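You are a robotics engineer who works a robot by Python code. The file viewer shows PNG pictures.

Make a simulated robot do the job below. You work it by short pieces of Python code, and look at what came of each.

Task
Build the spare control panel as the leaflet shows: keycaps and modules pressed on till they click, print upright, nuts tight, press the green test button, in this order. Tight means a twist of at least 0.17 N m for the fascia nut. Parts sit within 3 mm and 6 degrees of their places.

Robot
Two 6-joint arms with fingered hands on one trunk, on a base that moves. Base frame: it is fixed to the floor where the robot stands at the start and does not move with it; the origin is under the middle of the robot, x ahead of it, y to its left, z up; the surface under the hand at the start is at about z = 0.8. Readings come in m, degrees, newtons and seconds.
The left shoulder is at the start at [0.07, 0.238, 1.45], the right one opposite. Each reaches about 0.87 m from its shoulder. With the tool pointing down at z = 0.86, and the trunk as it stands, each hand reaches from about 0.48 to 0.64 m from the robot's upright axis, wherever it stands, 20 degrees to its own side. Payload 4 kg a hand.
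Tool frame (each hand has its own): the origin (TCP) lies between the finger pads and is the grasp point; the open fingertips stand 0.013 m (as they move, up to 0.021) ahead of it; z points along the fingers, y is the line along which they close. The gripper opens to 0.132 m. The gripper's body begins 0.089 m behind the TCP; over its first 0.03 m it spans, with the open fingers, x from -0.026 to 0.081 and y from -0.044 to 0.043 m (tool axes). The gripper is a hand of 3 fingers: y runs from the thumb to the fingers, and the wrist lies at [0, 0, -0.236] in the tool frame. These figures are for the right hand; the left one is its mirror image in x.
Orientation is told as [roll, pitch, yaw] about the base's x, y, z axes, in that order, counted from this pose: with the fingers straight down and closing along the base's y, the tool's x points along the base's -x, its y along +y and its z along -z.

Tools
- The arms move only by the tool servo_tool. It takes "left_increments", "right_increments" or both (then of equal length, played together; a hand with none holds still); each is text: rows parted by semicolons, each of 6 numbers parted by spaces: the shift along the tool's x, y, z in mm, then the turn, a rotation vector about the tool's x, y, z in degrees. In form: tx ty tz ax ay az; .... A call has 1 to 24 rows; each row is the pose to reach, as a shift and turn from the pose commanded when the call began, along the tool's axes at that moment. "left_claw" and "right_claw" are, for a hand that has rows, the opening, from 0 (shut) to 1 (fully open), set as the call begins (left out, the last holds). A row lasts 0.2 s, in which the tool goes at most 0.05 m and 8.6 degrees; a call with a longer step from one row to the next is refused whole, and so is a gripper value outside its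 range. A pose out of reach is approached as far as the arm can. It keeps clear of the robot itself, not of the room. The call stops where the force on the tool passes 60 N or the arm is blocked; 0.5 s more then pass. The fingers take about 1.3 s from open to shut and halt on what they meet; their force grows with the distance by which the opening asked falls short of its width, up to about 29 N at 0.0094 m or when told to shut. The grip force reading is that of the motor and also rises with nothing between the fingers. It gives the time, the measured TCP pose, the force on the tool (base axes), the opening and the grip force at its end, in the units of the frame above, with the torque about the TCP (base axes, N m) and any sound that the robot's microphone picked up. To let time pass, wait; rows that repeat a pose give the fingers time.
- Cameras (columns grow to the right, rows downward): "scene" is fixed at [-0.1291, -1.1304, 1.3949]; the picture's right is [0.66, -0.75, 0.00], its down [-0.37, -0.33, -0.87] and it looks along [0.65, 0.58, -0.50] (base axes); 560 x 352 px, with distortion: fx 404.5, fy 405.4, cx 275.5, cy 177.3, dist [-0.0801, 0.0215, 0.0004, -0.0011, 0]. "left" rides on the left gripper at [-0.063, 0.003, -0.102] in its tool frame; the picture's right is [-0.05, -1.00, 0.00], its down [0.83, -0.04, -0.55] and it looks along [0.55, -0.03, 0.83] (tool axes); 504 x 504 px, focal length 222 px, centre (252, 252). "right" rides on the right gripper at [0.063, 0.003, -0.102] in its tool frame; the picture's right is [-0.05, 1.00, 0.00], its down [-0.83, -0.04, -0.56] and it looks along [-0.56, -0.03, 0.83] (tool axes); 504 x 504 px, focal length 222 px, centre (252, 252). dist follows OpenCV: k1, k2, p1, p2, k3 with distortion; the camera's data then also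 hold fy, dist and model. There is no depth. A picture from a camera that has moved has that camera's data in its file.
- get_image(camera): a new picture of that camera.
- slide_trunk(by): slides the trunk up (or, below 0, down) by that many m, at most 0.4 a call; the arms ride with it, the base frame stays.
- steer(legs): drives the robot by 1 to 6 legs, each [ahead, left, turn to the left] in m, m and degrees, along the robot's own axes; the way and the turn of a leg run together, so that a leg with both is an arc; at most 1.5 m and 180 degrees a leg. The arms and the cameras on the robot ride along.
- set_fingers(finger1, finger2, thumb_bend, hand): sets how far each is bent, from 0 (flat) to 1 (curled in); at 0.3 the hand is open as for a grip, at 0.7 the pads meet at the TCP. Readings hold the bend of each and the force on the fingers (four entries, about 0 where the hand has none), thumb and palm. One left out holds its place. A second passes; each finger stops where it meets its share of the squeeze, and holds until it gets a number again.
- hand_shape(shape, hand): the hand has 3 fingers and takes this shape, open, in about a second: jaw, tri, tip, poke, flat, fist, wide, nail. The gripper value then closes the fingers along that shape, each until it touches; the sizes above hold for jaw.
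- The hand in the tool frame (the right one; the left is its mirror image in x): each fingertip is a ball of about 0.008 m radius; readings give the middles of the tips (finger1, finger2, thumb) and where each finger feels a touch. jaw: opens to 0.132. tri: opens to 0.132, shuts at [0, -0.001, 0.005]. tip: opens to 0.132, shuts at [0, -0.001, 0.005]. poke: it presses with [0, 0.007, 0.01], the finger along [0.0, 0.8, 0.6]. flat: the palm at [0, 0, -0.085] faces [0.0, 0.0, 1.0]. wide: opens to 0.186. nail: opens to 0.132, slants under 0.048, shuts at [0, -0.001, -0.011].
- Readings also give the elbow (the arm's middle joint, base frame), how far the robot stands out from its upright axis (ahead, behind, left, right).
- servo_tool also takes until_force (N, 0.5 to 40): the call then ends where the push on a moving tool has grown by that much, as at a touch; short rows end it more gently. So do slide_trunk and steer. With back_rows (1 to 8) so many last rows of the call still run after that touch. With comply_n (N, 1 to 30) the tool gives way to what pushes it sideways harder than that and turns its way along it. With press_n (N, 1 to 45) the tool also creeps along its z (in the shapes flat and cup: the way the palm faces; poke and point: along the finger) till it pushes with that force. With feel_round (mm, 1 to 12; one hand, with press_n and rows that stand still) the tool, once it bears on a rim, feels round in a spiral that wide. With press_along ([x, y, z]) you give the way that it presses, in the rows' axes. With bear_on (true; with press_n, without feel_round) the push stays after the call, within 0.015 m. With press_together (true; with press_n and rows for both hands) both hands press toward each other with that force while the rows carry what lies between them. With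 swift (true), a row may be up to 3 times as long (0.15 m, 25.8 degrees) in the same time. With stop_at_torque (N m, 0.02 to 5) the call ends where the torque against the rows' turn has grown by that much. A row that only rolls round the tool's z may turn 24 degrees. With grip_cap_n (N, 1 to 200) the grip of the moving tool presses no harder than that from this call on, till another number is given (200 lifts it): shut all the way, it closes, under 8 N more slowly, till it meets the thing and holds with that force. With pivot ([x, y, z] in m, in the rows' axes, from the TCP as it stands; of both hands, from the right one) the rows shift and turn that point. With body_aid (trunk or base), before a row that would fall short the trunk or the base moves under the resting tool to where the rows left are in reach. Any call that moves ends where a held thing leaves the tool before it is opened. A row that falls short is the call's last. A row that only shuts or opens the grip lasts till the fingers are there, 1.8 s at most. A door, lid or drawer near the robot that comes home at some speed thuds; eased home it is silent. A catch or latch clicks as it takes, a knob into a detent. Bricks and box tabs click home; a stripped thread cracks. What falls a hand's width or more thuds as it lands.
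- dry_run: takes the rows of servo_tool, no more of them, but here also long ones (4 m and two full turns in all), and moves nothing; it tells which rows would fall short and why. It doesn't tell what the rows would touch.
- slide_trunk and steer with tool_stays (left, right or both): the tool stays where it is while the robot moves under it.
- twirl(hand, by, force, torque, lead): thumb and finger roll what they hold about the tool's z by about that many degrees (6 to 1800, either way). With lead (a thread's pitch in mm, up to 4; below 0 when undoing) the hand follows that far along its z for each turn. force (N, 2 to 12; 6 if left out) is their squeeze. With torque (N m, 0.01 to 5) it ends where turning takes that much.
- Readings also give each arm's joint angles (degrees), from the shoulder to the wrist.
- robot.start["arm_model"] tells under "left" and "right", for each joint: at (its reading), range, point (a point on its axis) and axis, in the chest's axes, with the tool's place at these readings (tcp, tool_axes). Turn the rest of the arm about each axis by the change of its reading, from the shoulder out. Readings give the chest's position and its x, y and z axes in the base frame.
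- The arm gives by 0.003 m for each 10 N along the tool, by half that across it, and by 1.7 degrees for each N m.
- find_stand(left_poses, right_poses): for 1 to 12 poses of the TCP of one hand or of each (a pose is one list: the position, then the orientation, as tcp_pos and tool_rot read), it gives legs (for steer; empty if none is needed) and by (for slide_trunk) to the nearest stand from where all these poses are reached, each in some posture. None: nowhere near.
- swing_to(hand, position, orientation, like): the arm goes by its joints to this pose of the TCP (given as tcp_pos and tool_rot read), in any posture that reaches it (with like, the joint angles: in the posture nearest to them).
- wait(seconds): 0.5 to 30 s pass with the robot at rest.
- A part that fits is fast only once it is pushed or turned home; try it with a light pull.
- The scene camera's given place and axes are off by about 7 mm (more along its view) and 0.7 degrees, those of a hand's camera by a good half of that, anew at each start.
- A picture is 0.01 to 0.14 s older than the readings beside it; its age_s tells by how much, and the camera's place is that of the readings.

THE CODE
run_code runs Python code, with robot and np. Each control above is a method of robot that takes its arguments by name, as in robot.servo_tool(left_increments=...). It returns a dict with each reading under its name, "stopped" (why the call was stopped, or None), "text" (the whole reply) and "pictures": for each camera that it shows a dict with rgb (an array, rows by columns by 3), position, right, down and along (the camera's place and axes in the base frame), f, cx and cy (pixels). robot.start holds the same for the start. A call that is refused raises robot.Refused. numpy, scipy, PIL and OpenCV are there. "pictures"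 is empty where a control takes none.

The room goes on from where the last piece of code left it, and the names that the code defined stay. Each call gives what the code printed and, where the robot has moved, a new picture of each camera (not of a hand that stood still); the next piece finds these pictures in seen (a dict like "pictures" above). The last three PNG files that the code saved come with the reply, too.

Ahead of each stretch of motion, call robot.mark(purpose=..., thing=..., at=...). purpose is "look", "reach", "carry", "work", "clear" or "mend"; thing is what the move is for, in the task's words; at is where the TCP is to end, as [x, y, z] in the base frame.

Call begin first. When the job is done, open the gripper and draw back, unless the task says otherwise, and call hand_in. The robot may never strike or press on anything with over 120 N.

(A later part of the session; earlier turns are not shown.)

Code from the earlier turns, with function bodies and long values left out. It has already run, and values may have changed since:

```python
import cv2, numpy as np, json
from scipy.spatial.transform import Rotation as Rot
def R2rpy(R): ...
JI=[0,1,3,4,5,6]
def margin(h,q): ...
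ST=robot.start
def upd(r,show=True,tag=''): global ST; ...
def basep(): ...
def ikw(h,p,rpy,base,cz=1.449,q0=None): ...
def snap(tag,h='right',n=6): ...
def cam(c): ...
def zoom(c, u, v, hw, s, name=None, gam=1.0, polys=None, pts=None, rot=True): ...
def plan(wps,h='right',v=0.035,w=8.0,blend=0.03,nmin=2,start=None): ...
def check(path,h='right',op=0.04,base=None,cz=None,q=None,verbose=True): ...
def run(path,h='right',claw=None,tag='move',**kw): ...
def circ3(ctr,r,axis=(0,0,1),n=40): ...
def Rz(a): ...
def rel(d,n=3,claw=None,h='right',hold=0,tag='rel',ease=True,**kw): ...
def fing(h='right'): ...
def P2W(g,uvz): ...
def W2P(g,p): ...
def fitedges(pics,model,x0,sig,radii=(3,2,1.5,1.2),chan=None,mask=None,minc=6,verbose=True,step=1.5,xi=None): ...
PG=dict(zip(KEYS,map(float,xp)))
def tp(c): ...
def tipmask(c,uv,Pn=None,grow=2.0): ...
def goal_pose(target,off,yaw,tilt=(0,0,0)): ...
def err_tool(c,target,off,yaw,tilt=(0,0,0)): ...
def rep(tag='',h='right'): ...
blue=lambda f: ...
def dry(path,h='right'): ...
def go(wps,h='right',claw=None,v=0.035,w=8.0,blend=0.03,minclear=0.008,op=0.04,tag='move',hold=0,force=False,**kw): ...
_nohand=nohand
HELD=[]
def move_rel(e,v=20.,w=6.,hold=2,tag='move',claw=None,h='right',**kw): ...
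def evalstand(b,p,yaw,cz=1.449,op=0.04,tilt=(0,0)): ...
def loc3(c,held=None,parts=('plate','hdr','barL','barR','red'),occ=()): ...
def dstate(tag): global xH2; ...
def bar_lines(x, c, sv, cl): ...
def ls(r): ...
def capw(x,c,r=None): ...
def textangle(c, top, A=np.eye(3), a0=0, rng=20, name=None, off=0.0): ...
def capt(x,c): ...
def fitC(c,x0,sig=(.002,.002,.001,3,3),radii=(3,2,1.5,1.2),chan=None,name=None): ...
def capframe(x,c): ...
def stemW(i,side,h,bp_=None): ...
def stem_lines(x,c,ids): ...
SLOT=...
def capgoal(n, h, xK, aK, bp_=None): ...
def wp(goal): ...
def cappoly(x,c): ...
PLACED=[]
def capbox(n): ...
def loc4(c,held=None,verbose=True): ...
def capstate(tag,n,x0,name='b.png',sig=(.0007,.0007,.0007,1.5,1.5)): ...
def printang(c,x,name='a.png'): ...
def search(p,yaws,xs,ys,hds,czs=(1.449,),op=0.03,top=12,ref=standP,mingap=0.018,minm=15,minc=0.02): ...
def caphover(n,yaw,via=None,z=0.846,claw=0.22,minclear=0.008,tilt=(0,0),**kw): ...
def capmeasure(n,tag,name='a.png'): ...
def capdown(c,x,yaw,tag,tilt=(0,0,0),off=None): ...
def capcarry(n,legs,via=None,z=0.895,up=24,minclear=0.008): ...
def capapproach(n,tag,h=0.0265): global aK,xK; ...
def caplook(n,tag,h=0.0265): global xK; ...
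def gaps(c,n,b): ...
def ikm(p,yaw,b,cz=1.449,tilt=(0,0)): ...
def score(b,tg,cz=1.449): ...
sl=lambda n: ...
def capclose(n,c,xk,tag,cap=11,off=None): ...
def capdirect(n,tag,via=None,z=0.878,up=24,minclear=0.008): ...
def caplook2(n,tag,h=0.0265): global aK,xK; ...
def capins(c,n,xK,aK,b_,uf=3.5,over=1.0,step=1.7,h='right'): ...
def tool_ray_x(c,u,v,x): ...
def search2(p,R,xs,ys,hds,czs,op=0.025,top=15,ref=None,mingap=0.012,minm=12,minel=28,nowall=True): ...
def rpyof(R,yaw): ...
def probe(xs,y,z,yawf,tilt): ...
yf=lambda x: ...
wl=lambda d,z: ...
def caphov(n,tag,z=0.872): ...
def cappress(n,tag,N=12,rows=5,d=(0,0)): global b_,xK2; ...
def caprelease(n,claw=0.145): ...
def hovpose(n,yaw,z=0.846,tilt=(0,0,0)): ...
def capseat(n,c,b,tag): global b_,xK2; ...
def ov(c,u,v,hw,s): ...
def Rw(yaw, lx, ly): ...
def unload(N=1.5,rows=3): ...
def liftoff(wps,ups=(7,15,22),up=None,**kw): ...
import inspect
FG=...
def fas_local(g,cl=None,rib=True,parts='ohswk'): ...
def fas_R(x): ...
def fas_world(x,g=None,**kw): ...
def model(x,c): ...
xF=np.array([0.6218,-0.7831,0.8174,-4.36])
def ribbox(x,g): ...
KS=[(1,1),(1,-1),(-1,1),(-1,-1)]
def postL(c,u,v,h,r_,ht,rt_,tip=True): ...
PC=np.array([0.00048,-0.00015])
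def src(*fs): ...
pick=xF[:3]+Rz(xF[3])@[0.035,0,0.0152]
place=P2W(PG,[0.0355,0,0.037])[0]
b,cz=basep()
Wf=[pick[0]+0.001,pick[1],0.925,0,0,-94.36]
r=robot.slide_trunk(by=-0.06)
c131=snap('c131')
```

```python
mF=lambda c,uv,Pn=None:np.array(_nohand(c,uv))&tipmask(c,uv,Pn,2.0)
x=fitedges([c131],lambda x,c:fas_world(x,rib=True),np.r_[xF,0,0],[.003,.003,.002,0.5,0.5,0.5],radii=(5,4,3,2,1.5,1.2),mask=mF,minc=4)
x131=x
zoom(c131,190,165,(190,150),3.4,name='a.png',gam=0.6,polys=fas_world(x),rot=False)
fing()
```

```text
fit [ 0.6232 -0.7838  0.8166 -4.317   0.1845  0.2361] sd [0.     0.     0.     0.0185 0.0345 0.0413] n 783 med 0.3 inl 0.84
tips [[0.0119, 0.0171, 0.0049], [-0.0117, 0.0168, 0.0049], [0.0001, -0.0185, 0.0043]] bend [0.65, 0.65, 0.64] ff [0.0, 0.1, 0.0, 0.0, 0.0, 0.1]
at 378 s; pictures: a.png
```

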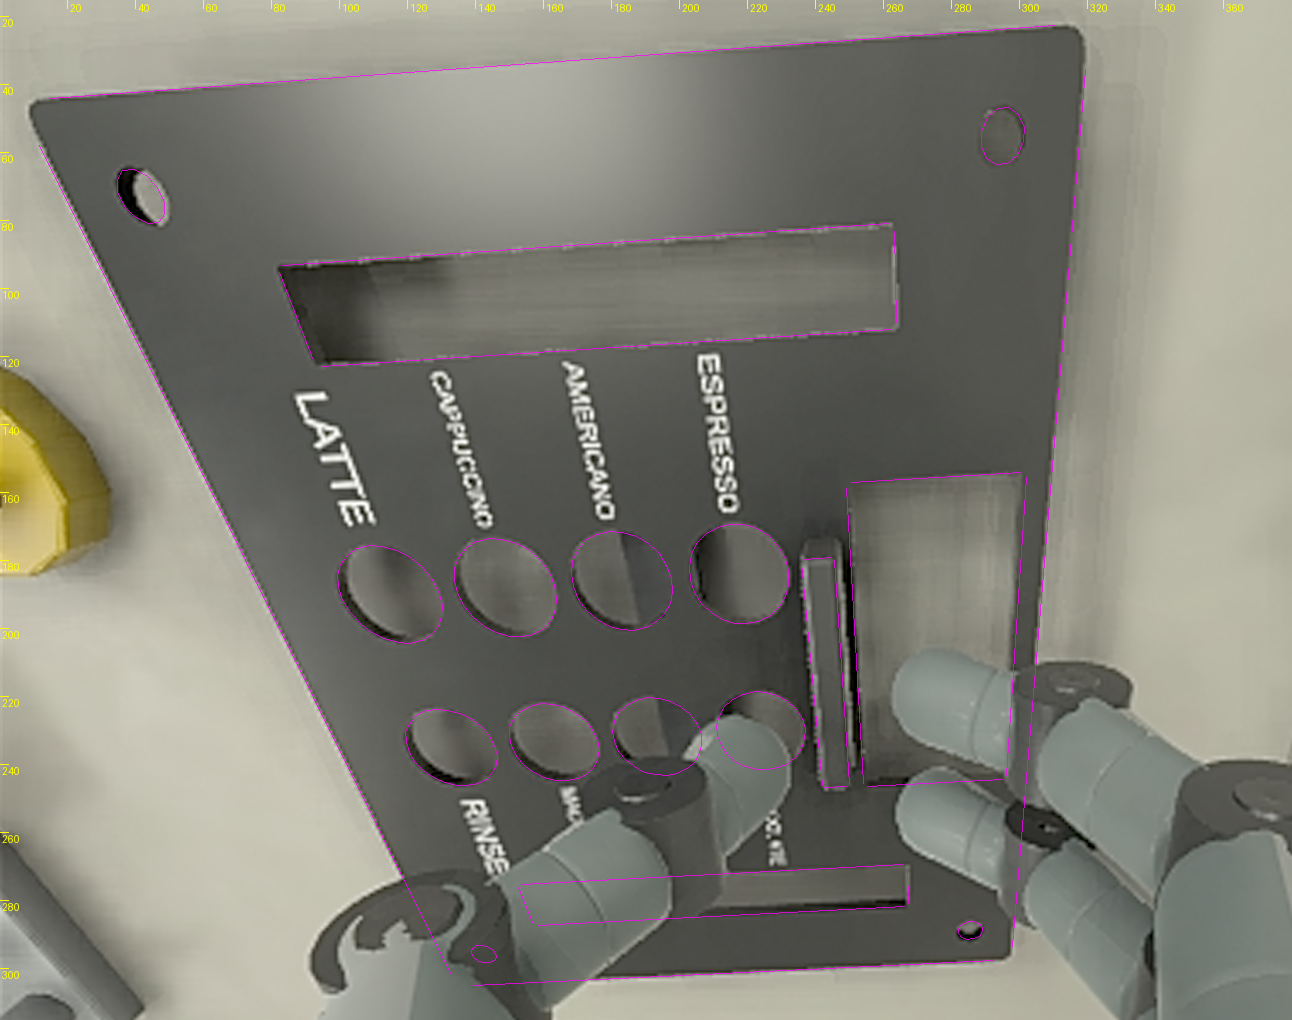

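```python
def ribtop(x): return x[:3]+fas_R(x)@np.array([FG['ru'],0,FG['rh']])/1000
e=err_tool(c131,ribtop(x131),[0,-0.0007,0.0014],x131[3]-90);print(e.round(2))
r=move_rel(e,v=14,hold=2,tag='down');fing()
c132=snap('c132')
x132=fitedges([c132],lambda x,c:fas_world(x,rib=True),x131,[.002,.002,.002,0.5,0.5,0.5],radii=(4,3,2,1.5,1.2),mask=mF,minc=4)
p,Rm=tp(c132);print('rib top in tool',(Rm.T@(ribtop(x132)-p)*1000).round(2),err_tool(c132,ribtop(x132),[0,-0.0007,0.0006],x132[3]-90).round(2))
zoom(c132,190,165,(190,160),3.2,name='a.png',gam=0.6,polys=fas_world(x132),rot=False)
```

```text
[ 1.75 -2.41 31.53  0.1  -0.2   0.02]
down t 378.8 p [0.6581, -0.7839, 0.8315] rot [0.3, -0.2, -94.3] F [-0.2, 0.3, -0.1] T [-0.01, 0.02, -0.03] w 0.0184 g 0.1 stop  {'right_mean force': [0.15, -0.1, -0.3]}
tips [[0.0119, 0.0171, 0.0049], [-0.0117, 0.0168, 0.0049], [0.0001, -0.0185, 0.0043]] bend [0.65, 0.65, 0.64] ff [0.0, 0.1, 0.0, 0.0, 0.0, 0.0]
fit [ 0.6221 -0.7826  0.8158 -4.3552  0.1475  0.1412] sd [0.     0.     0.     0.0159 0.0238 0.0314] n 796 med 0.28 inl 0.83
rib top in tool [-1.51 -0.96  1.02] [-1.51 -0.25  0.43  0.3   0.2   0.06]
at 379 s; pictures: scene, right, a.png
```

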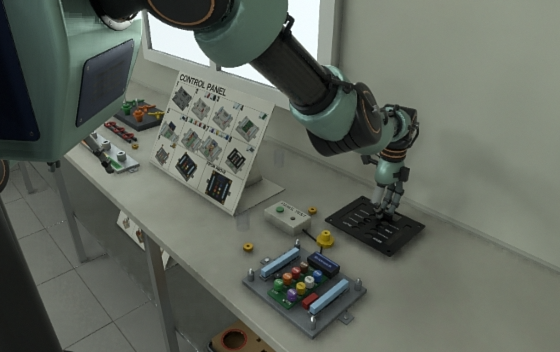

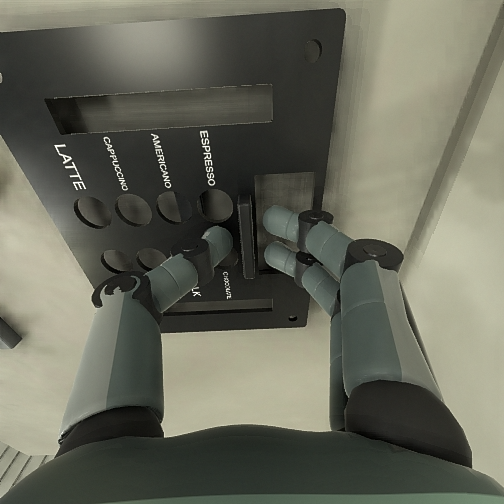

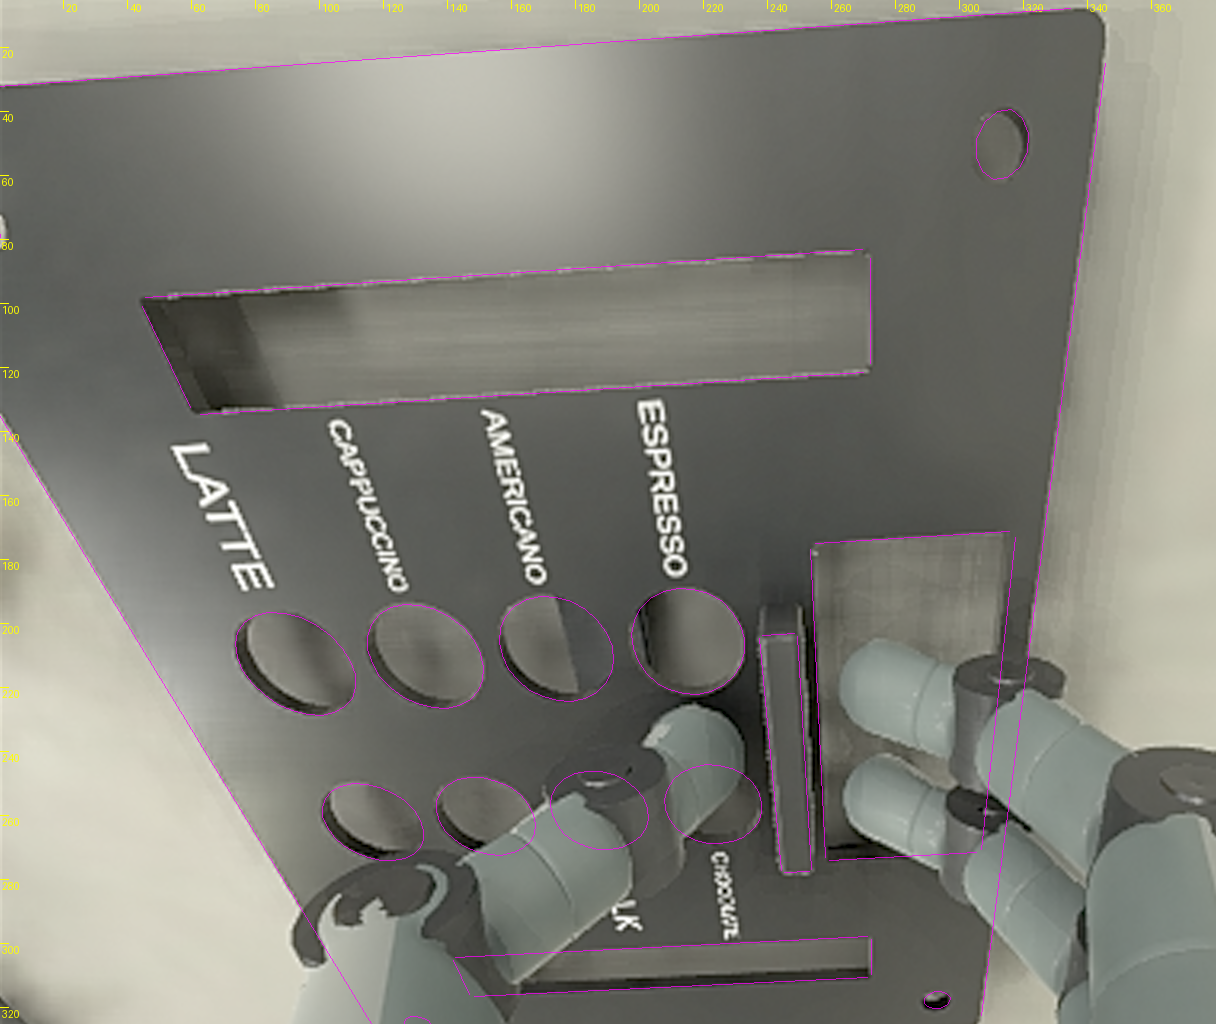

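```python
r=rel([-1.5,-0.2,0.5],n=1,claw=0.0,hold=4,tag='close',grip_cap_n=26);fing()
c133=snap('c133')
x133=fitedges([c133],lambda x,c:fas_world(x,rib=False),x132,[.002,.002,.002,0.5,0.8,0.8],radii=(4,3,2,1.5,1.2),mask=mF,minc=4)
p,Rm=tp(c133);print('rib top in tool',(Rm.T@(ribtop(x133)-p)*1000).round(2))
zoom(c133,250,240,(70,60),7,name='a.png',gam=0.6,polys=fas_world(x133),rot=False)
```

```text
close t 381.0 p [0.6575, -0.7858, 0.8326] rot [0.3, -0.2, -94.3] F [0.1, -0.3, 0.2] T [-0.02, -0.06, 0.03] w 0.004 g 25.9 stop  {'right_mean force': [0.03, 0.13, 0.09], 'right_touch': [[0.0115, 0.0038, 0.0038], [-0.0106, 0.0037, 0.005], [0.0003, -0.003, 0.0024]]}
tips [[0.0128, 0.0087, 0.0042], [-0.0122, 0.0089, 0.0047], [-0.0006, -0.0089, 0.0033]] bend [0.7, 0.7, 0.69] ff [11.2, 12.2, 0.0, 0.0, 23.3, 0.0]
fit [ 0.6225 -0.7816  0.818  -5.0058  0.2101 -0.3673] sd [0.     0.     0.     0.0173 0.0237 0.0381] n 602 med 0.23 inl 0.88
rib top in tool [ 1.02 -0.36 -0.47]
at 381 s; pictures: scene, right, a.png
```

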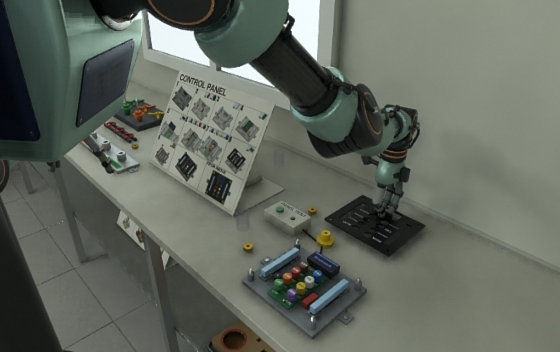

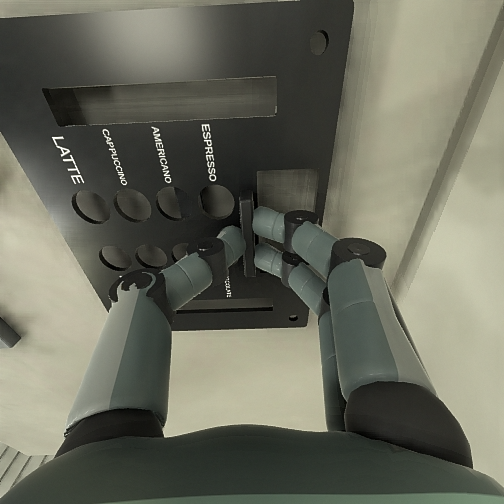

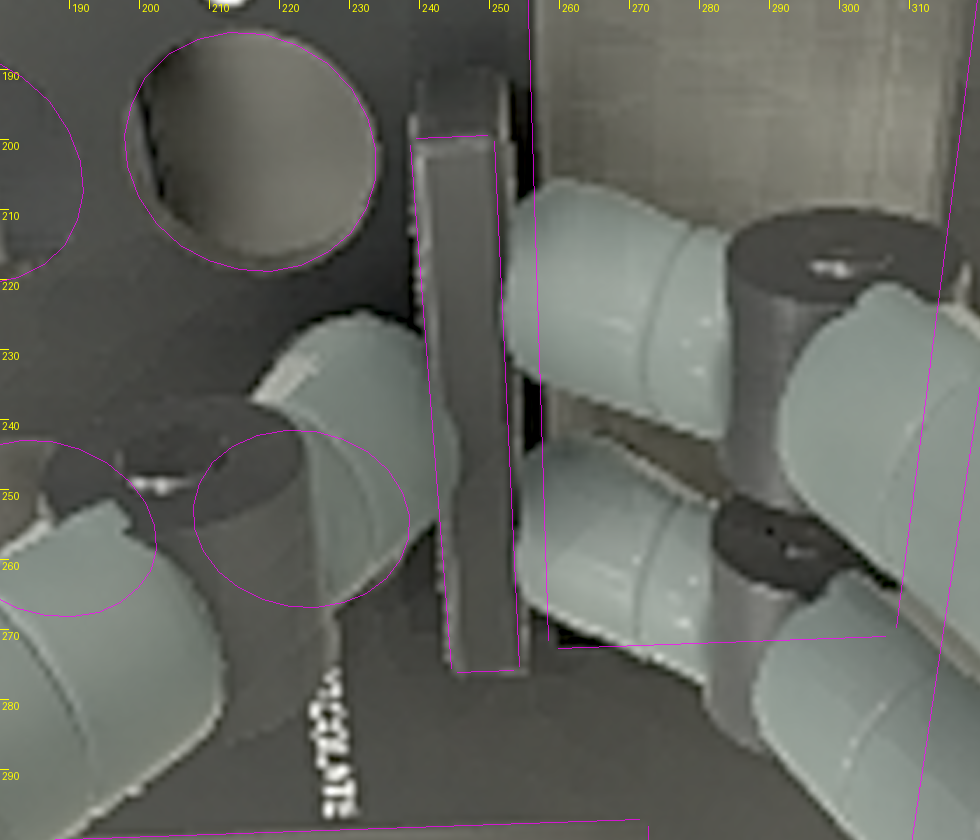

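```python
robot.mark(purpose='carry',thing='fascia',at=[float(place[0]),float(place[1]),0.852])
r=robot.servo_tool(right_increments='0 0 -3 0 0 0;0 0 -8 0 0 0;0 0 -16 0 0 0;0 0 -26 0 0 0;0 0 -35 0 0 0;0 0 -40 0 0 0;0 0 -40 0 0 0');upd(r,False);rep('lift','right');fing()
c134=snap('c134')
def inhand(x,c):
    p,Rm=tp(c);return Rm.T@(x[:3]-p),Rm.T@fas_R(x)
def fromhand(o,A,c):
    p,Rm=tp(c);Rw=Rm@A;yaw=np.degrees(np.arctan2(Rw[1,0]-Rw[0,1],Rw[0,0]+Rw[1,1]));rv=Rot.from_matrix(Rz(yaw).T@Rw).as_rotvec(degrees=True);return np.r_[p+Rm@o,yaw+rv[2],rv[:2]]
oF,AF=inhand(x133,c133);x0=fromhand(oF,AF,c134)
zoom(c134,190,165,(190,160),3.2,name='a.png',gam=0.6,polys=fas_world(x0),rot=False)
```

```text
lift t 382.5 p [0.6568, -0.7862, 0.8745] rot [0.4, -0.2, -94.3] F [-0.7, -0.7, -1.6] T [0.03, -0.07, -0.02] w 0.004 g 25.7 stop  {'right_touch': [[0.0121, 0.0042, 0.0037], [-0.0106, 0.0047, 0.005], [0.0, -0.0027, 0.0038]]}
tips [[0.0128, 0.0087, 0.0042], [-0.0122, 0.0089, 0.0047], [-0.0006, -0.0089, 0.0033]] bend [0.7, 0.7, 0.69] ff [11.1, 12.2, 0.0, 0.1, 23.3, 0.1]
at 383 s; pictures: scene, right, a.png
```

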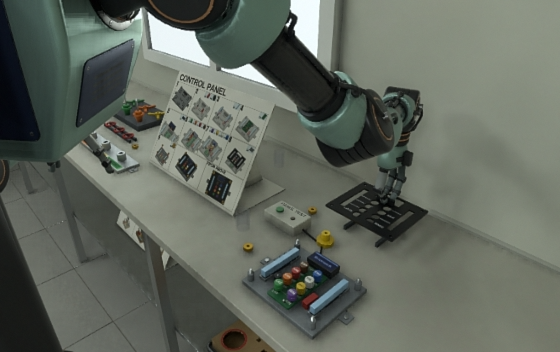

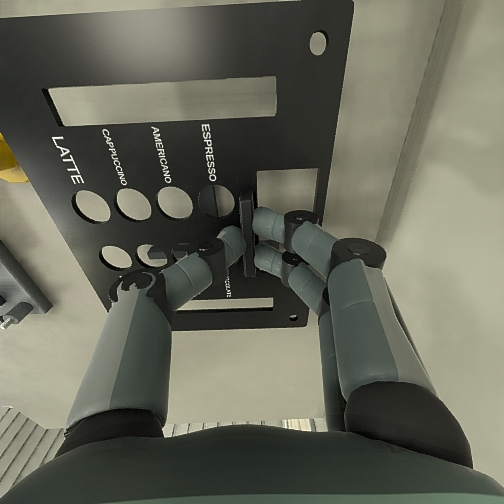

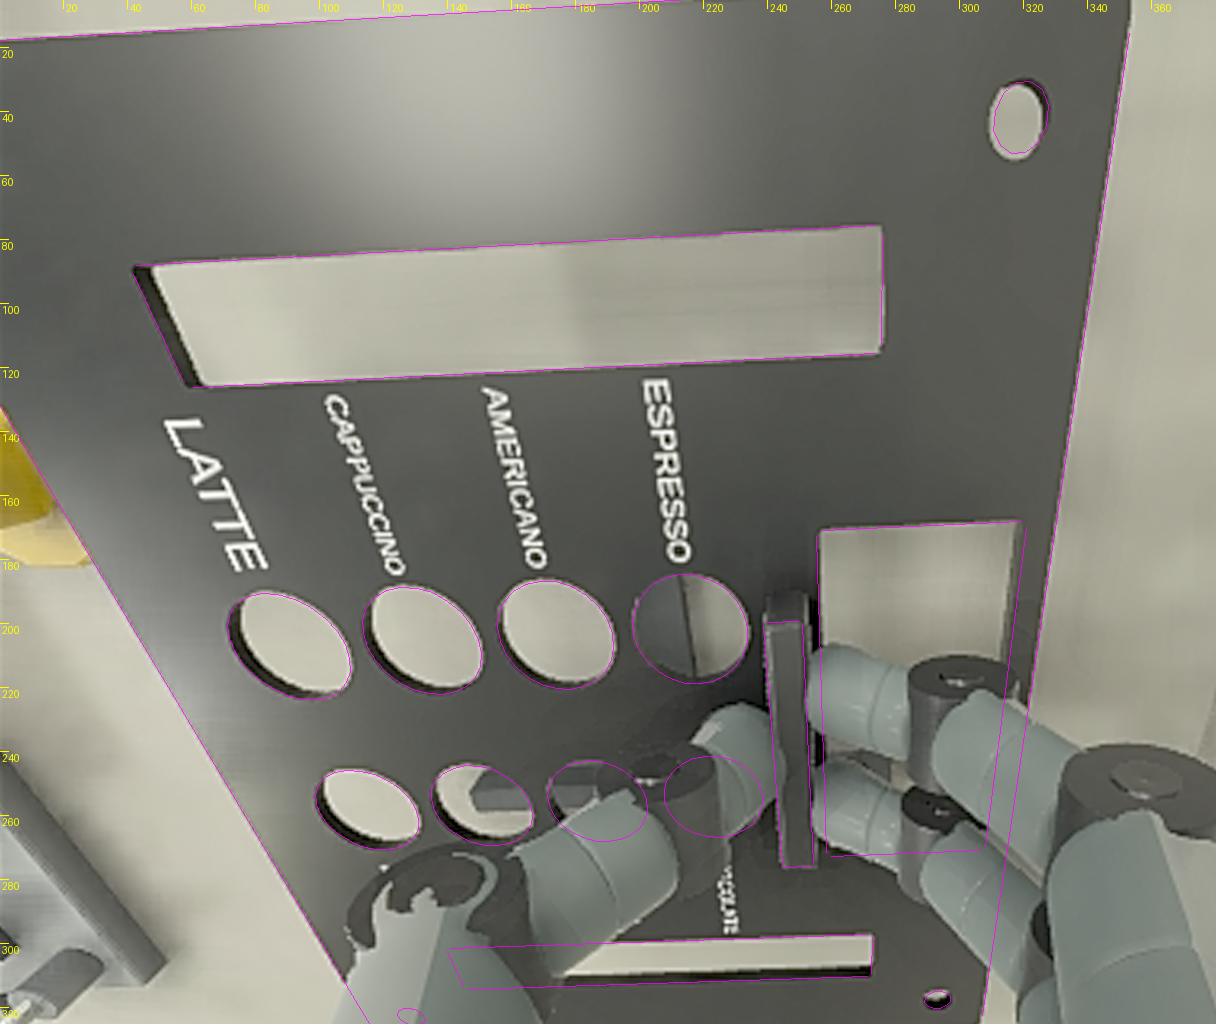

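```python
FG['t']=3.0
def fas_sil(g,cl):
    # silhouette edges seen from cl (mm, fascia frame): top edge where the wall faces away, bottom edge where it faces the camera
    Ls=[];t=g['t']
    def seg(a,b,n):
        a=np.array(a,float);b=np.array(b,float);z=-t if (cl[:2]-(a+b)/2)@np.array(n)>0 else 0;Ls.append(np.array([[*a,z],[*b,z]]))
    def rect(u0,u1,v0,v1,s,cut):
        seg((u0+cut,v0),(u1-cut,v0),(0,-s));seg((u1,v0+cut),(u1,v1-cut),(s,0));seg((u1-cut,v1),(u0+cut,v1),(0,s));seg((u0,v1-cut),(u0,v0+cut),(-s,0))
    def hole(u,v,r_,n):
        d=np.array([u,v])-cl[:2];D=np.linalg.norm(d);a0=np.arctan2(d[1],d[0]);sh=D*t/(cl[2]+t)
        if sh>1.6*r_: return
        half=np.arccos(sh/2/r_)-0.12
        for a,z in ((a0,-t),(a0+np.pi,0)):
            an=a+np.linspace(-half,half,n);Ls.append(np.stack([u+r_*np.cos(an),v+r_*np.sin(an),np.full(n,z)],1))
    rect(-g['A'],g['A'],-g['B'],g['B'],1,6)
    for s in (-1,1):
        for q in (-1,1): hole(s*g['hu'],q*g['hv'],g['hr'],9)
        rect(g['su0'],g['su1'],s*g['sv']-g['sw'],s*g['sv']+g['sw'],-1,3)
        for i in range(4): hole(g['ku0']+i*g['kp'],s*g['kv'],g['kr'],17)
    rect(g['wu0'],g['wu1'],-g['wv'],g['wv'],-1,2)
    return [l/1000 for l in Ls]
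def fas_silw(x,c,g=None,cl=None):
    R_=fas_R(x);return [x[:3]+l@R_.T for l in fas_sil(g or FG,cl)]
def fcl(x,c): return fas_R(x).T@(cam(c)['position']-x[:3])*1000
def fitF(c,x0,sig=(.001,.001,.001,0.5,0.8,0.8),radii=(2.5,2,1.5,1.2),**kw):
    cl=fcl(x0,c);return fitedges([c],lambda x,cc:fas_silw(x,cc,cl=cl),x0,sig,radii=radii,mask=mF,minc=15,**kw)
x134=fitF(c134,x0)
cl=fcl(x134,c134);gk=['A','B','hr','sw','su0','su1','wu0','wu1','wv','kr','t']
def mod(x,c): g=dict(FG);g.update(zip(gk,x[6:]));return fas_silw(x[:6],c,g,cl)
x=fitedges([c134],mod,np.r_[x134,[FG[k] for k in gk]],np.r_[.001,.001,.001,.5,.8,.8,[0.5]*10,1],radii=(2,1.5,1.2,1.2),mask=mF,minc=15)
print(dict(zip(gk,x[6:].round(2))))
zoom(c134,190,165,(190,160),3.2,name='a.png',gam=0.6,polys=mod(x,c134),rot=False)
```

```text
fit [ 0.6219 -0.7819  0.8597 -5.0746  0.0672 -0.2467] sd [0.     0.     0.     0.0185 0.0257 0.0372] n 613 med 0.23 inl 0.89
fit [  0.6216  -0.782    0.8598  -5.0537   0.095   -0.4664  79.9451  94.9895   3.8019   7.4658 -51.2718  51.7186  41.3153  74.5219  34.5611  10.4036   3.867 ] sd [0.     0.     0.0001 0.0186 0.0308 0.0421 0.0515 0.0298 0.0385 0.016  0.0712 0.0696 0.083  0.0823 0.0481 0.0302 0.0758] n 612 med 0.12 inl 0.99
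{'A': np.float64(79.95), 'B': np.float64(94.99), 'hr': np.float64(3.8), 'sw': np.float64(7.47), 'su0': np.float64(-51.27), 'su1': np.float64(51.72), 'wu0': np.float64(41.32), 'wu1': np.float64(74.52), 'wv': np.float64(34.56), 'kr': np.float64(10.4), 't': np.float64(3.87)}
at 383 s; pictures: a.png
```

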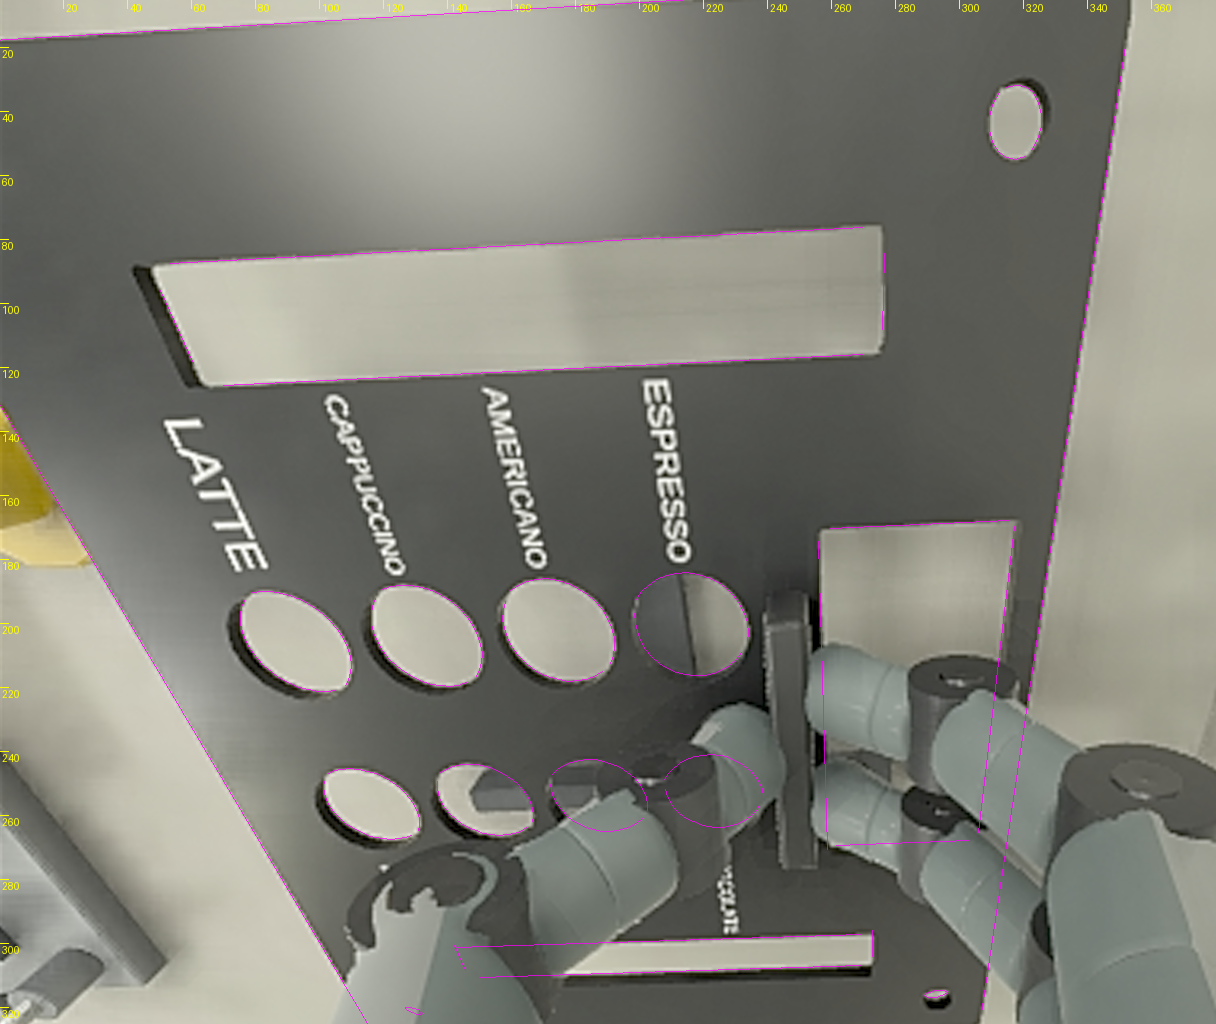

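```python
FG.update(A=80,B=95,hr=3.8,sw=7.48,su0=-51.5,su1=51.5,wu0=41.4,wu1=74.55,wv=34.55,kr=10.42,t=3.95)
x134=fitF(c134,x[:6]);oF,AF=inhand(x134,c134)
def fas_goal(h,duv=(0,0),dyaw=0):
    # tool pose (p,R) that puts the fascia's top face at height h over the panel's plate
    Rt=Rz(PG['yaw']+dyaw)@AF.T;return P2W(PG,[PC[0]+duv[0],PC[1]+duv[1],h])[0]-Rt@oF,Rt
def fas_wp(h,**kw): p_,R_=fas_goal(h,**kw);return np.r_[p_,R2rpy(R_)]
def fas_err(c,h,**kw):
    p,Rm=tp(c);pt,Rt=fas_goal(h,**kw);return np.r_[Rm.T@(pt-p)*1000,Rot.from_matrix(Rm.T@Rt).as_rotvec(degrees=True)]
W=fas_wp(0.041);W2=W.copy();W2[2]=0.893;W1=W2.copy();W1[:2]=[0.62,-0.7858];print(W)
r=go([W1,W2,W],v=0.03,blend=0.015,hold=2,op=0.006,tag='hover');fing()
c135=snap('c135');s135=snap('s135','scene')
x135=fitF(c135,fromhand(oF,AF,c135));print(inhand(x135,c135)[0]-oF)
zoom(c135,190,165,(190,160),3.2,name='a.png',gam=0.8,polys=fas_silw(x135,c135,cl=fcl(x135,c135)),rot=False)
```

```text
fit [ 0.6216 -0.782   0.8598 -5.052   0.0558 -0.4875] sd [0.     0.     0.     0.0162 0.0234 0.0337] n 613 med 0.12 inl 0.98
[  0.3811  -0.7842   0.8683  -0.0882  -0.2494 -93.5733]
rows 11 ik err 0.0 [] joint margin 25 clear (0.089, 'f', 0) q end [-29.  45. 116.  39. -81.  58.]
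hover t 385.8 p [0.3804, -0.7836, 0.8669] rot [-0.6, -0.1, -93.8] F [0.0, -0.6, -1.4] T [0.01, -0.05, -0.01] w 0.0037 g 25.8 stop  {'right_mean force': [0.24, 0.03, -1.32], 'right_touch': [[0.0115, 0.004, 0.0038], [-0.0112, 0.0038, 0.0052], [-0.0004, -0.0032, 0.003]]}
tips [[0.0128, 0.0087, 0.0042], [-0.0122, 0.0089, 0.0047], [-0.0006, -0.0089, 0.0033]] bend [0.7, 0.7, 0.69] ff [11.6, 11.9, 0.0, 0.0, 23.7, 0.1]
fit [ 0.3452 -0.7798  0.8522 -4.4263  0.3603 -0.278 ] sd [0.     0.     0.     0.0179 0.0249 0.0357] n 608 med 0.19 inl 0.89
[-0.0002  0.0003  0.0006]
at 386 s; pictures: scene, right, a.png
```

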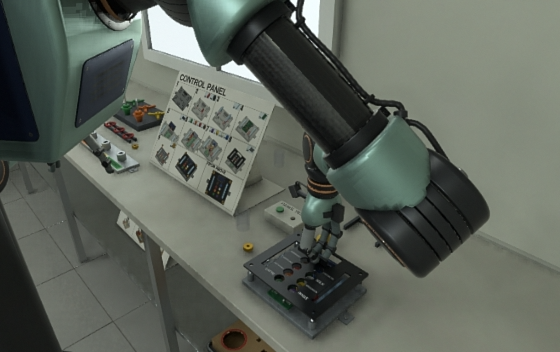

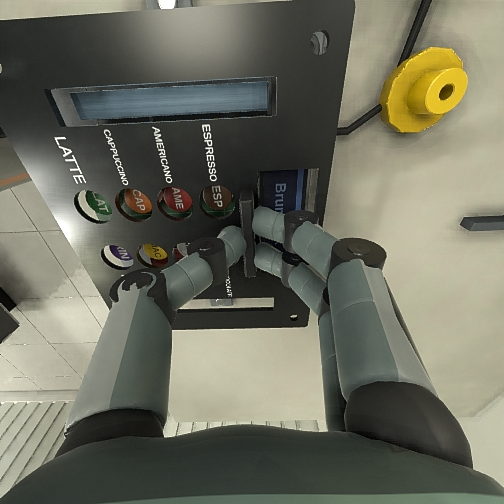

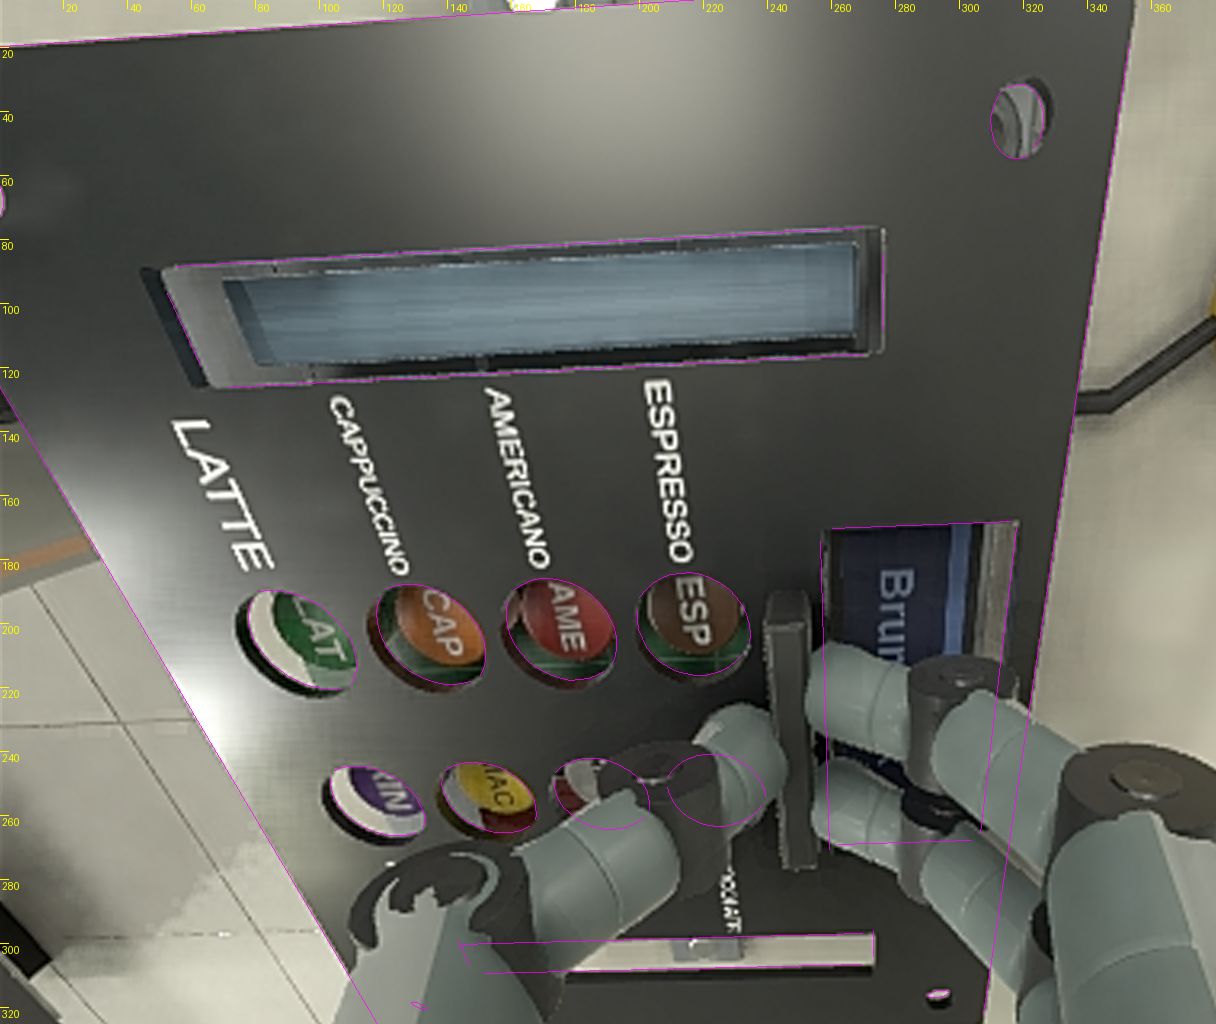

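```python
def thru(xf,c,Pn,m=0.7):
    # True where the ray from the camera to Pn clears the fascia (through a hole or past its edge)
    R_=fas_R(xf);o=R_.T@(cam(c)['position']-xf[:3])*1000;Q=(Pn-xf[:3])@R_*1000;ok=np.ones(len(Q),bool);g=FG
    for z in (0,-g['t']):
        s=(z-o[2])/(Q[:,2]-o[2]);u,v=(o[:2]+s[:,None]*(Q[:,:2]-o[:2])).T;av=np.abs(v)
        free=(np.abs(u)>g['A']+m)|(av>g['B']+m)|((np.abs(u)<g['su1']-m)&(np.abs(av-g['sv'])<g['sw']-m))|((u>g['wu0']+m)&(u<g['wu1']-m)&(av<g['wv']-m))|(np.hypot(np.abs(u)-g['hu'],av-g['hv'])<g['hr']-m)
        for i in range(4): free|=np.hypot(u-g['ku0']-i*g['kp'],av-g['kv'])<g['kr']-m
        ok&=free|(s>1)
    return ok
CAPUV={n:W2P(PG,stemW(*SLOT[n],0))[0][:2]*1000 for n in SLOT}
def pan_local(parts='bcdp'):
    Ls=[]
    def rect(u0,u1,v0,v1,z,cut=1.0):
        for a,b in (((u0+cut,v0),(u1-cut,v0)),((u1,v0+cut),(u1,v1-cut)),((u1-cut,v1),(u0+cut,v1)),((u0,v1-cut),(u0,v0+cut))): Ls.append(np.array([[*a,z],[*b,z]],float))
    if 'b' in parts:
        for s in (1,-1): rect(0.4-50,0.4+50,s*65.95-5.9,s*65.95+5.9,23.95)
    if 'c' in parts:
        for n in SLOT: Ls.append(circ3([*CAPUV[n],30],8.85,n=33))
    if 'd' in parts: rect(58.4-14.5,58.4+14.5,-32.5,32.5,24.5)
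    if 'p' in parts:
        for k in KS:
            uv=PC*1000+[k[0]*68,k[1]*83];Ls.append(circ3([*uv,18],7,n=33));Ls.append(circ3([*uv,27.7],2,n=13))
    return [l/1000 for l in Ls]
def pan_world(x,parts='bcdp'): R_=fas_R(x);return [x[:3]+l@R_.T for l in pan_local(parts)]
xP0=np.array([PG['cx'],PG['cy'],PG['zp'],PG['yaw'],0,0])
def fitP(c,xf,parts='bcp',x0=None,radii=(3,2,1.5,1.2),sig=(.0015,.0015,.0015,0.3,0.2,0.2)):
    mk=lambda cc,uv,Pn=None:mF(cc,uv,Pn)&thru(xf,cc,Pn)
    return fitedges([c],lambda x,cc:pan_world(x,parts),xP0 if x0 is None else x0,sig,radii=radii,mask=mk,minc=8)
def relFP(xf,xp):
    Rp=fas_R(xp);d=Rp.T@(xf[:3]-xp[:3])*1000-np.r_[PC*1000,0];rv=Rot.from_matrix(Rp.T@fas_R(xf)).as_rotvec(degrees=True);return d,rv
def showP(c,xf,xp,name='a.png',parts='bcdp',box=(190,165,(190,160),3.2),gam=0.7):
    pl=[]
    for l in pan_world(xp,parts):
        if len(l)==2: l=np.linspace(l[0],l[1],60)
        ok=thru(xf,c,l,0)
        for i in range(len(l)-1):
            if ok[i] and ok[i+1]: pl.append(l[i:i+2])
    zoom(c,*box,name=name,gam=gam,polys=pl,rot=False)
for parts in ('b','c','bc','bcp'):
    xp=fitP(c135,x135,parts);print(parts,[z.round(2) for z in relFP(x135,xp)])
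showP(c135,x135,xp,box=(190,150,(150,130),4.2))
```

```text
fit [ 0.346  -0.7791  0.8157 -4.3658  0.0459 -0.0947] sd [0.0002 0.     0.0001 0.0398 0.1234 0.1528] n 184 med 0.15 inl 0.97
b [array([-1.13, -0.63, 36.46]), array([ 0.31, -0.18, -0.06])]
fit [ 0.3438 -0.7795  0.8129 -3.993  -0.0113  0.0318] sd [0.0002 0.0001 0.0003 0.1132 0.1778 0.1637] n 68 med 0.09 inl 1.0
c [array([ 0.89, -0.12, 39.24]), array([ 0.37, -0.31, -0.43])]
fit [ 0.3449 -0.7791  0.8146 -4.3374 -0.1913 -0.5204] sd [0.0001 0.0001 0.0001 0.0372 0.1102 0.1156] n 219 med 0.22 inl 0.93
bc [array([ 0.26, -0.71, 37.6 ]), array([ 0.55,  0.24, -0.09])]
fit [ 0.3449 -0.7791  0.8146 -4.3278 -0.1916 -0.5379] sd [0.0001 0.0001 0.0001 0.0362 0.1066 0.1054] n 228 med 0.22 inl 0.9
bcp [array([ 0.23, -0.71, 37.56]), array([ 0.55,  0.26, -0.1 ])]
at 386 s; pictures: a.png
```

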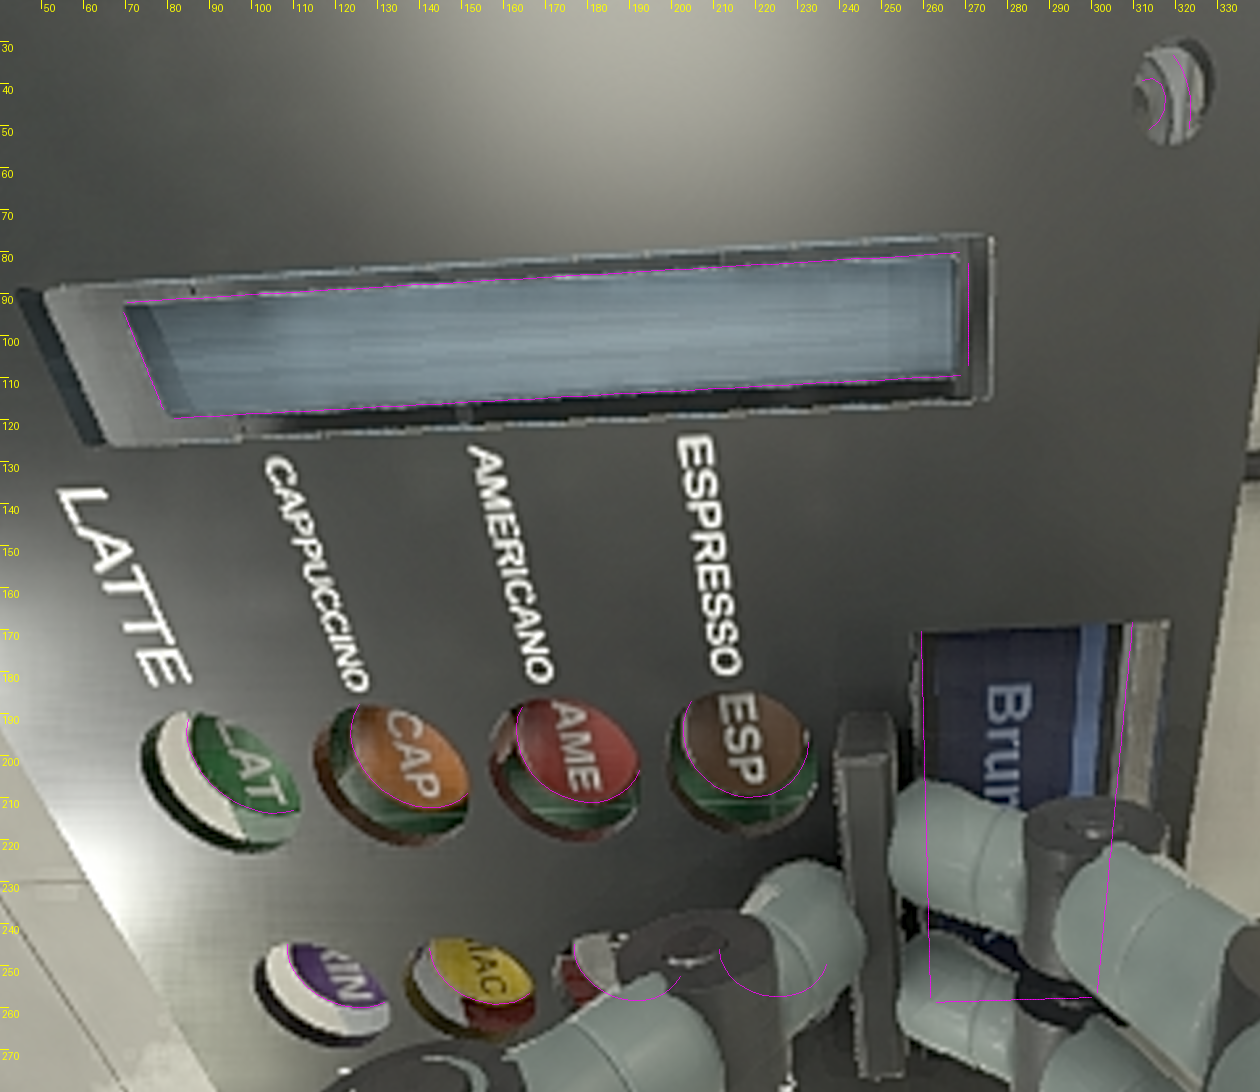

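```python
xc_=fitP(c135,x135,'c');xi=xc_.copy();xi[3]=PG['yaw']
mk=lambda cc,uv,Pn=None:mF(cc,uv,Pn)&thru(x135,cc,Pn)
for parts,ch in (('b',blue),('bc',None),('bcp',None),('bcdp',None)):
    xp=fitedges([c135],lambda x,cc:pan_world(x,parts),xP0,(.0015,.0015,.0015,0.3,0.2,0.2),radii=(1.5,1.2,1.2),mask=mk,minc=8,chan=ch,xi=xi);print(parts,[z.round(2) for z in relFP(x135,xp)])
showP(c135,x135,xp,box=(190,150,(150,130),4.2))
```

```text
fit [ 0.3438 -0.7795  0.8129 -3.993  -0.0113  0.0318] sd [0.0002 0.0001 0.0003 0.1132 0.1778 0.1637] n 68 med 0.09 inl 1.0
fit [ 0.3436 -0.7788  0.8132 -4.4038  0.0396 -0.2824] sd [0.0001 0.0001 0.0003 0.0429 0.1968 0.184 ] n 149 med 0.19 inl 0.97
b [array([ 1.42, -0.71, 38.98]), array([ 0.32,  0.  , -0.02])]
fit [ 0.3448 -0.7791  0.8144 -4.3092 -0.222  -0.5407] sd [0.0001 0.0001 0.0001 0.0386 0.1109 0.1145] n 219 med 0.25 inl 0.88
bc [array([ 0.36, -0.72, 37.72]), array([ 0.58,  0.26, -0.12])]
fit [ 0.3442 -0.7791  0.8136 -4.1466 -0.4033 -0.4023] sd [0.0001 0.0001 0.0001 0.0403 0.1136 0.1125] n 229 med 0.36 inl 0.83
bcp [array([ 0.84, -0.75, 38.57]), array([ 0.76,  0.12, -0.28])]
fit [ 0.3441 -0.7792  0.8134 -4.1064 -0.4658 -0.311 ] sd [0.0001 0.0001 0.0001 0.0391 0.1121 0.1057] n 255 med 0.35 inl 0.79
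bcdp [array([ 0.91, -0.76, 38.78]), array([ 0.82,  0.03, -0.32])]
at 386 s; pictures: a.png
```

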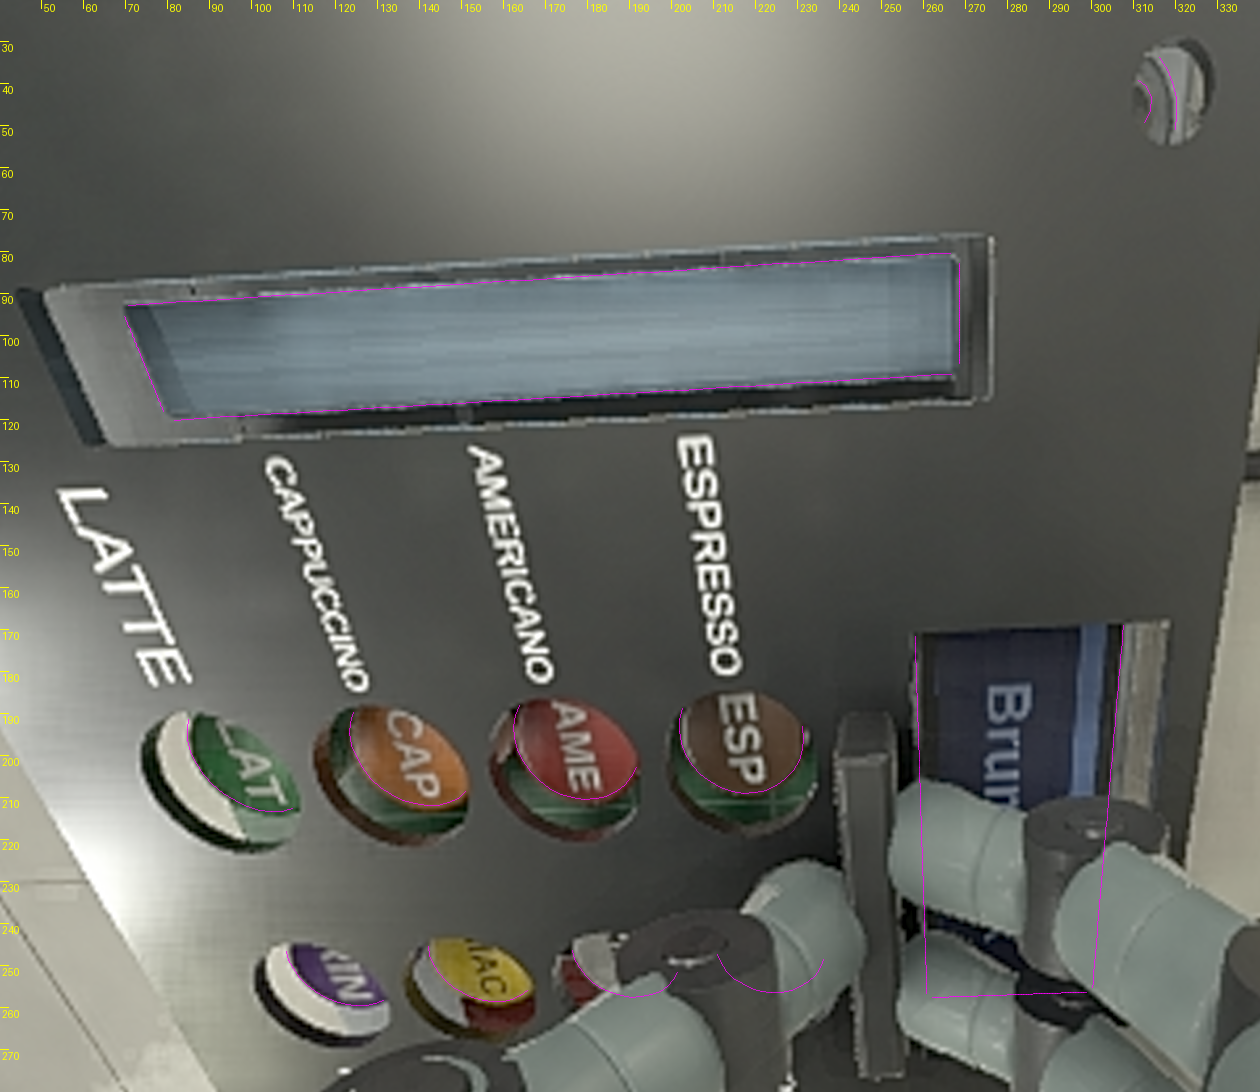

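```python
def fas_delta(c,xf,d,rv,h,tgt=(0,0.1)):
    # d (mm), rv (deg): present fascia pose in the panel frame; returns the tool-frame step to top height h
    Rf=fas_R(xf);Rp=Rf@Rot.from_rotvec(rv,degrees=True).as_matrix().T;o=xf[:3]-Rp@np.array(d)/1000
    oh,Ah=inhand(xf,c);Rt=Rp@Ah.T;pt=o+Rp@np.array([*tgt,h])/1000-Rt@oh;p,Rm=tp(c)
    return np.r_[Rm.T@(pt-p)*1000,Rot.from_matrix(Rm.T@Rt).as_rotvec(degrees=True)]
e=fas_delta(c135,x135,[1.0,-0.6,39.0],[0.42,-0.15,-0.12],36.2);print(e.round(2))
r=rel(e,n=2,hold=2,tag='align',until_force=3)
def faslook(tag,xprev,cprev,box=(190,150,(150,130),4.2)):
    c=snap(tag);xf=fitF(c,fromhand(*inhand(xprev,cprev),c),radii=(2,1.5,1.2));mk=lambda cc,uv,Pn=None:mF(cc,uv,Pn)&thru(xf,cc,Pn)
    xi=fitP(c,xf,'c');print('c',[z.round(2) for z in relFP(xf,xi)]);xi[3]=PG['yaw']
    for parts,ch in (('b',blue),('bcp',None)):
        xp=fitedges([c],lambda x,cc:pan_world(x,parts),xP0,(.0015,.0015,.0015,0.3,0.15,0.15),radii=(1.5,1.2,1.2),mask=mk,minc=8,chan=ch,xi=xi);print(parts,[z.round(2) for z in relFP(xf,xp)])
    showP(c,xf,xp,box=box);return c,xf,xp
c136,x136,xp136=faslook('c136',x135,c135)
```

```text
[ 0.89 -0.92  2.9   0.15 -0.42 -0.11]
align t 386.8 p [0.3794, -0.7832, 0.8655] rot [-0.8, -0.5, -93.2] F [0.1, 0.9, -1.7] T [0.03, -0.06, 0.0] w 0.0037 g 26.7 stop  {'right_mean force': [-0.21, -0.2, -0.94], 'right_touch': [[0.0114, 0.0035, 0.0039], [-0.0104, 0.0049, 0.005], [-0.0008, -0.0029, 0.0027]]}
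fit [ 0.3441 -0.7799  0.8509 -3.8238 -0.0497 -0.0845] sd [0.     0.     0.     0.0181 0.025  0.0362] n 596 med 0.18 inl 0.89
fit [ 0.3445 -0.7806  0.813  -3.8991 -0.0026  0.0183] sd [0.0002 0.0001 0.0003 0.1072 0.1775 0.1599] n 68 med 0.1 inl 0.99
c [array([-0.9 ,  0.83, 37.88]), array([-0.05, -0.1 ,  0.08])]
fit [ 0.3443 -0.7799  0.8128 -4.2381  0.01   -0.1651] sd [0.0001 0.0001 0.0002 0.0411 0.1485 0.1432] n 152 med 0.19 inl 0.98
b [array([-0.61,  0.13, 38.06]), array([-0.06,  0.08,  0.41])]
fit [ 0.3453 -0.7799  0.8142 -4.2774  0.1881 -0.2195] sd [0.0001 0.     0.0001 0.0346 0.0771 0.0989] n 220 med 0.23 inl 0.9
bcp [array([-1.55,  0.19, 36.73]), array([-0.24,  0.14,  0.45])]
at 387 s; pictures: scene, a.png
```

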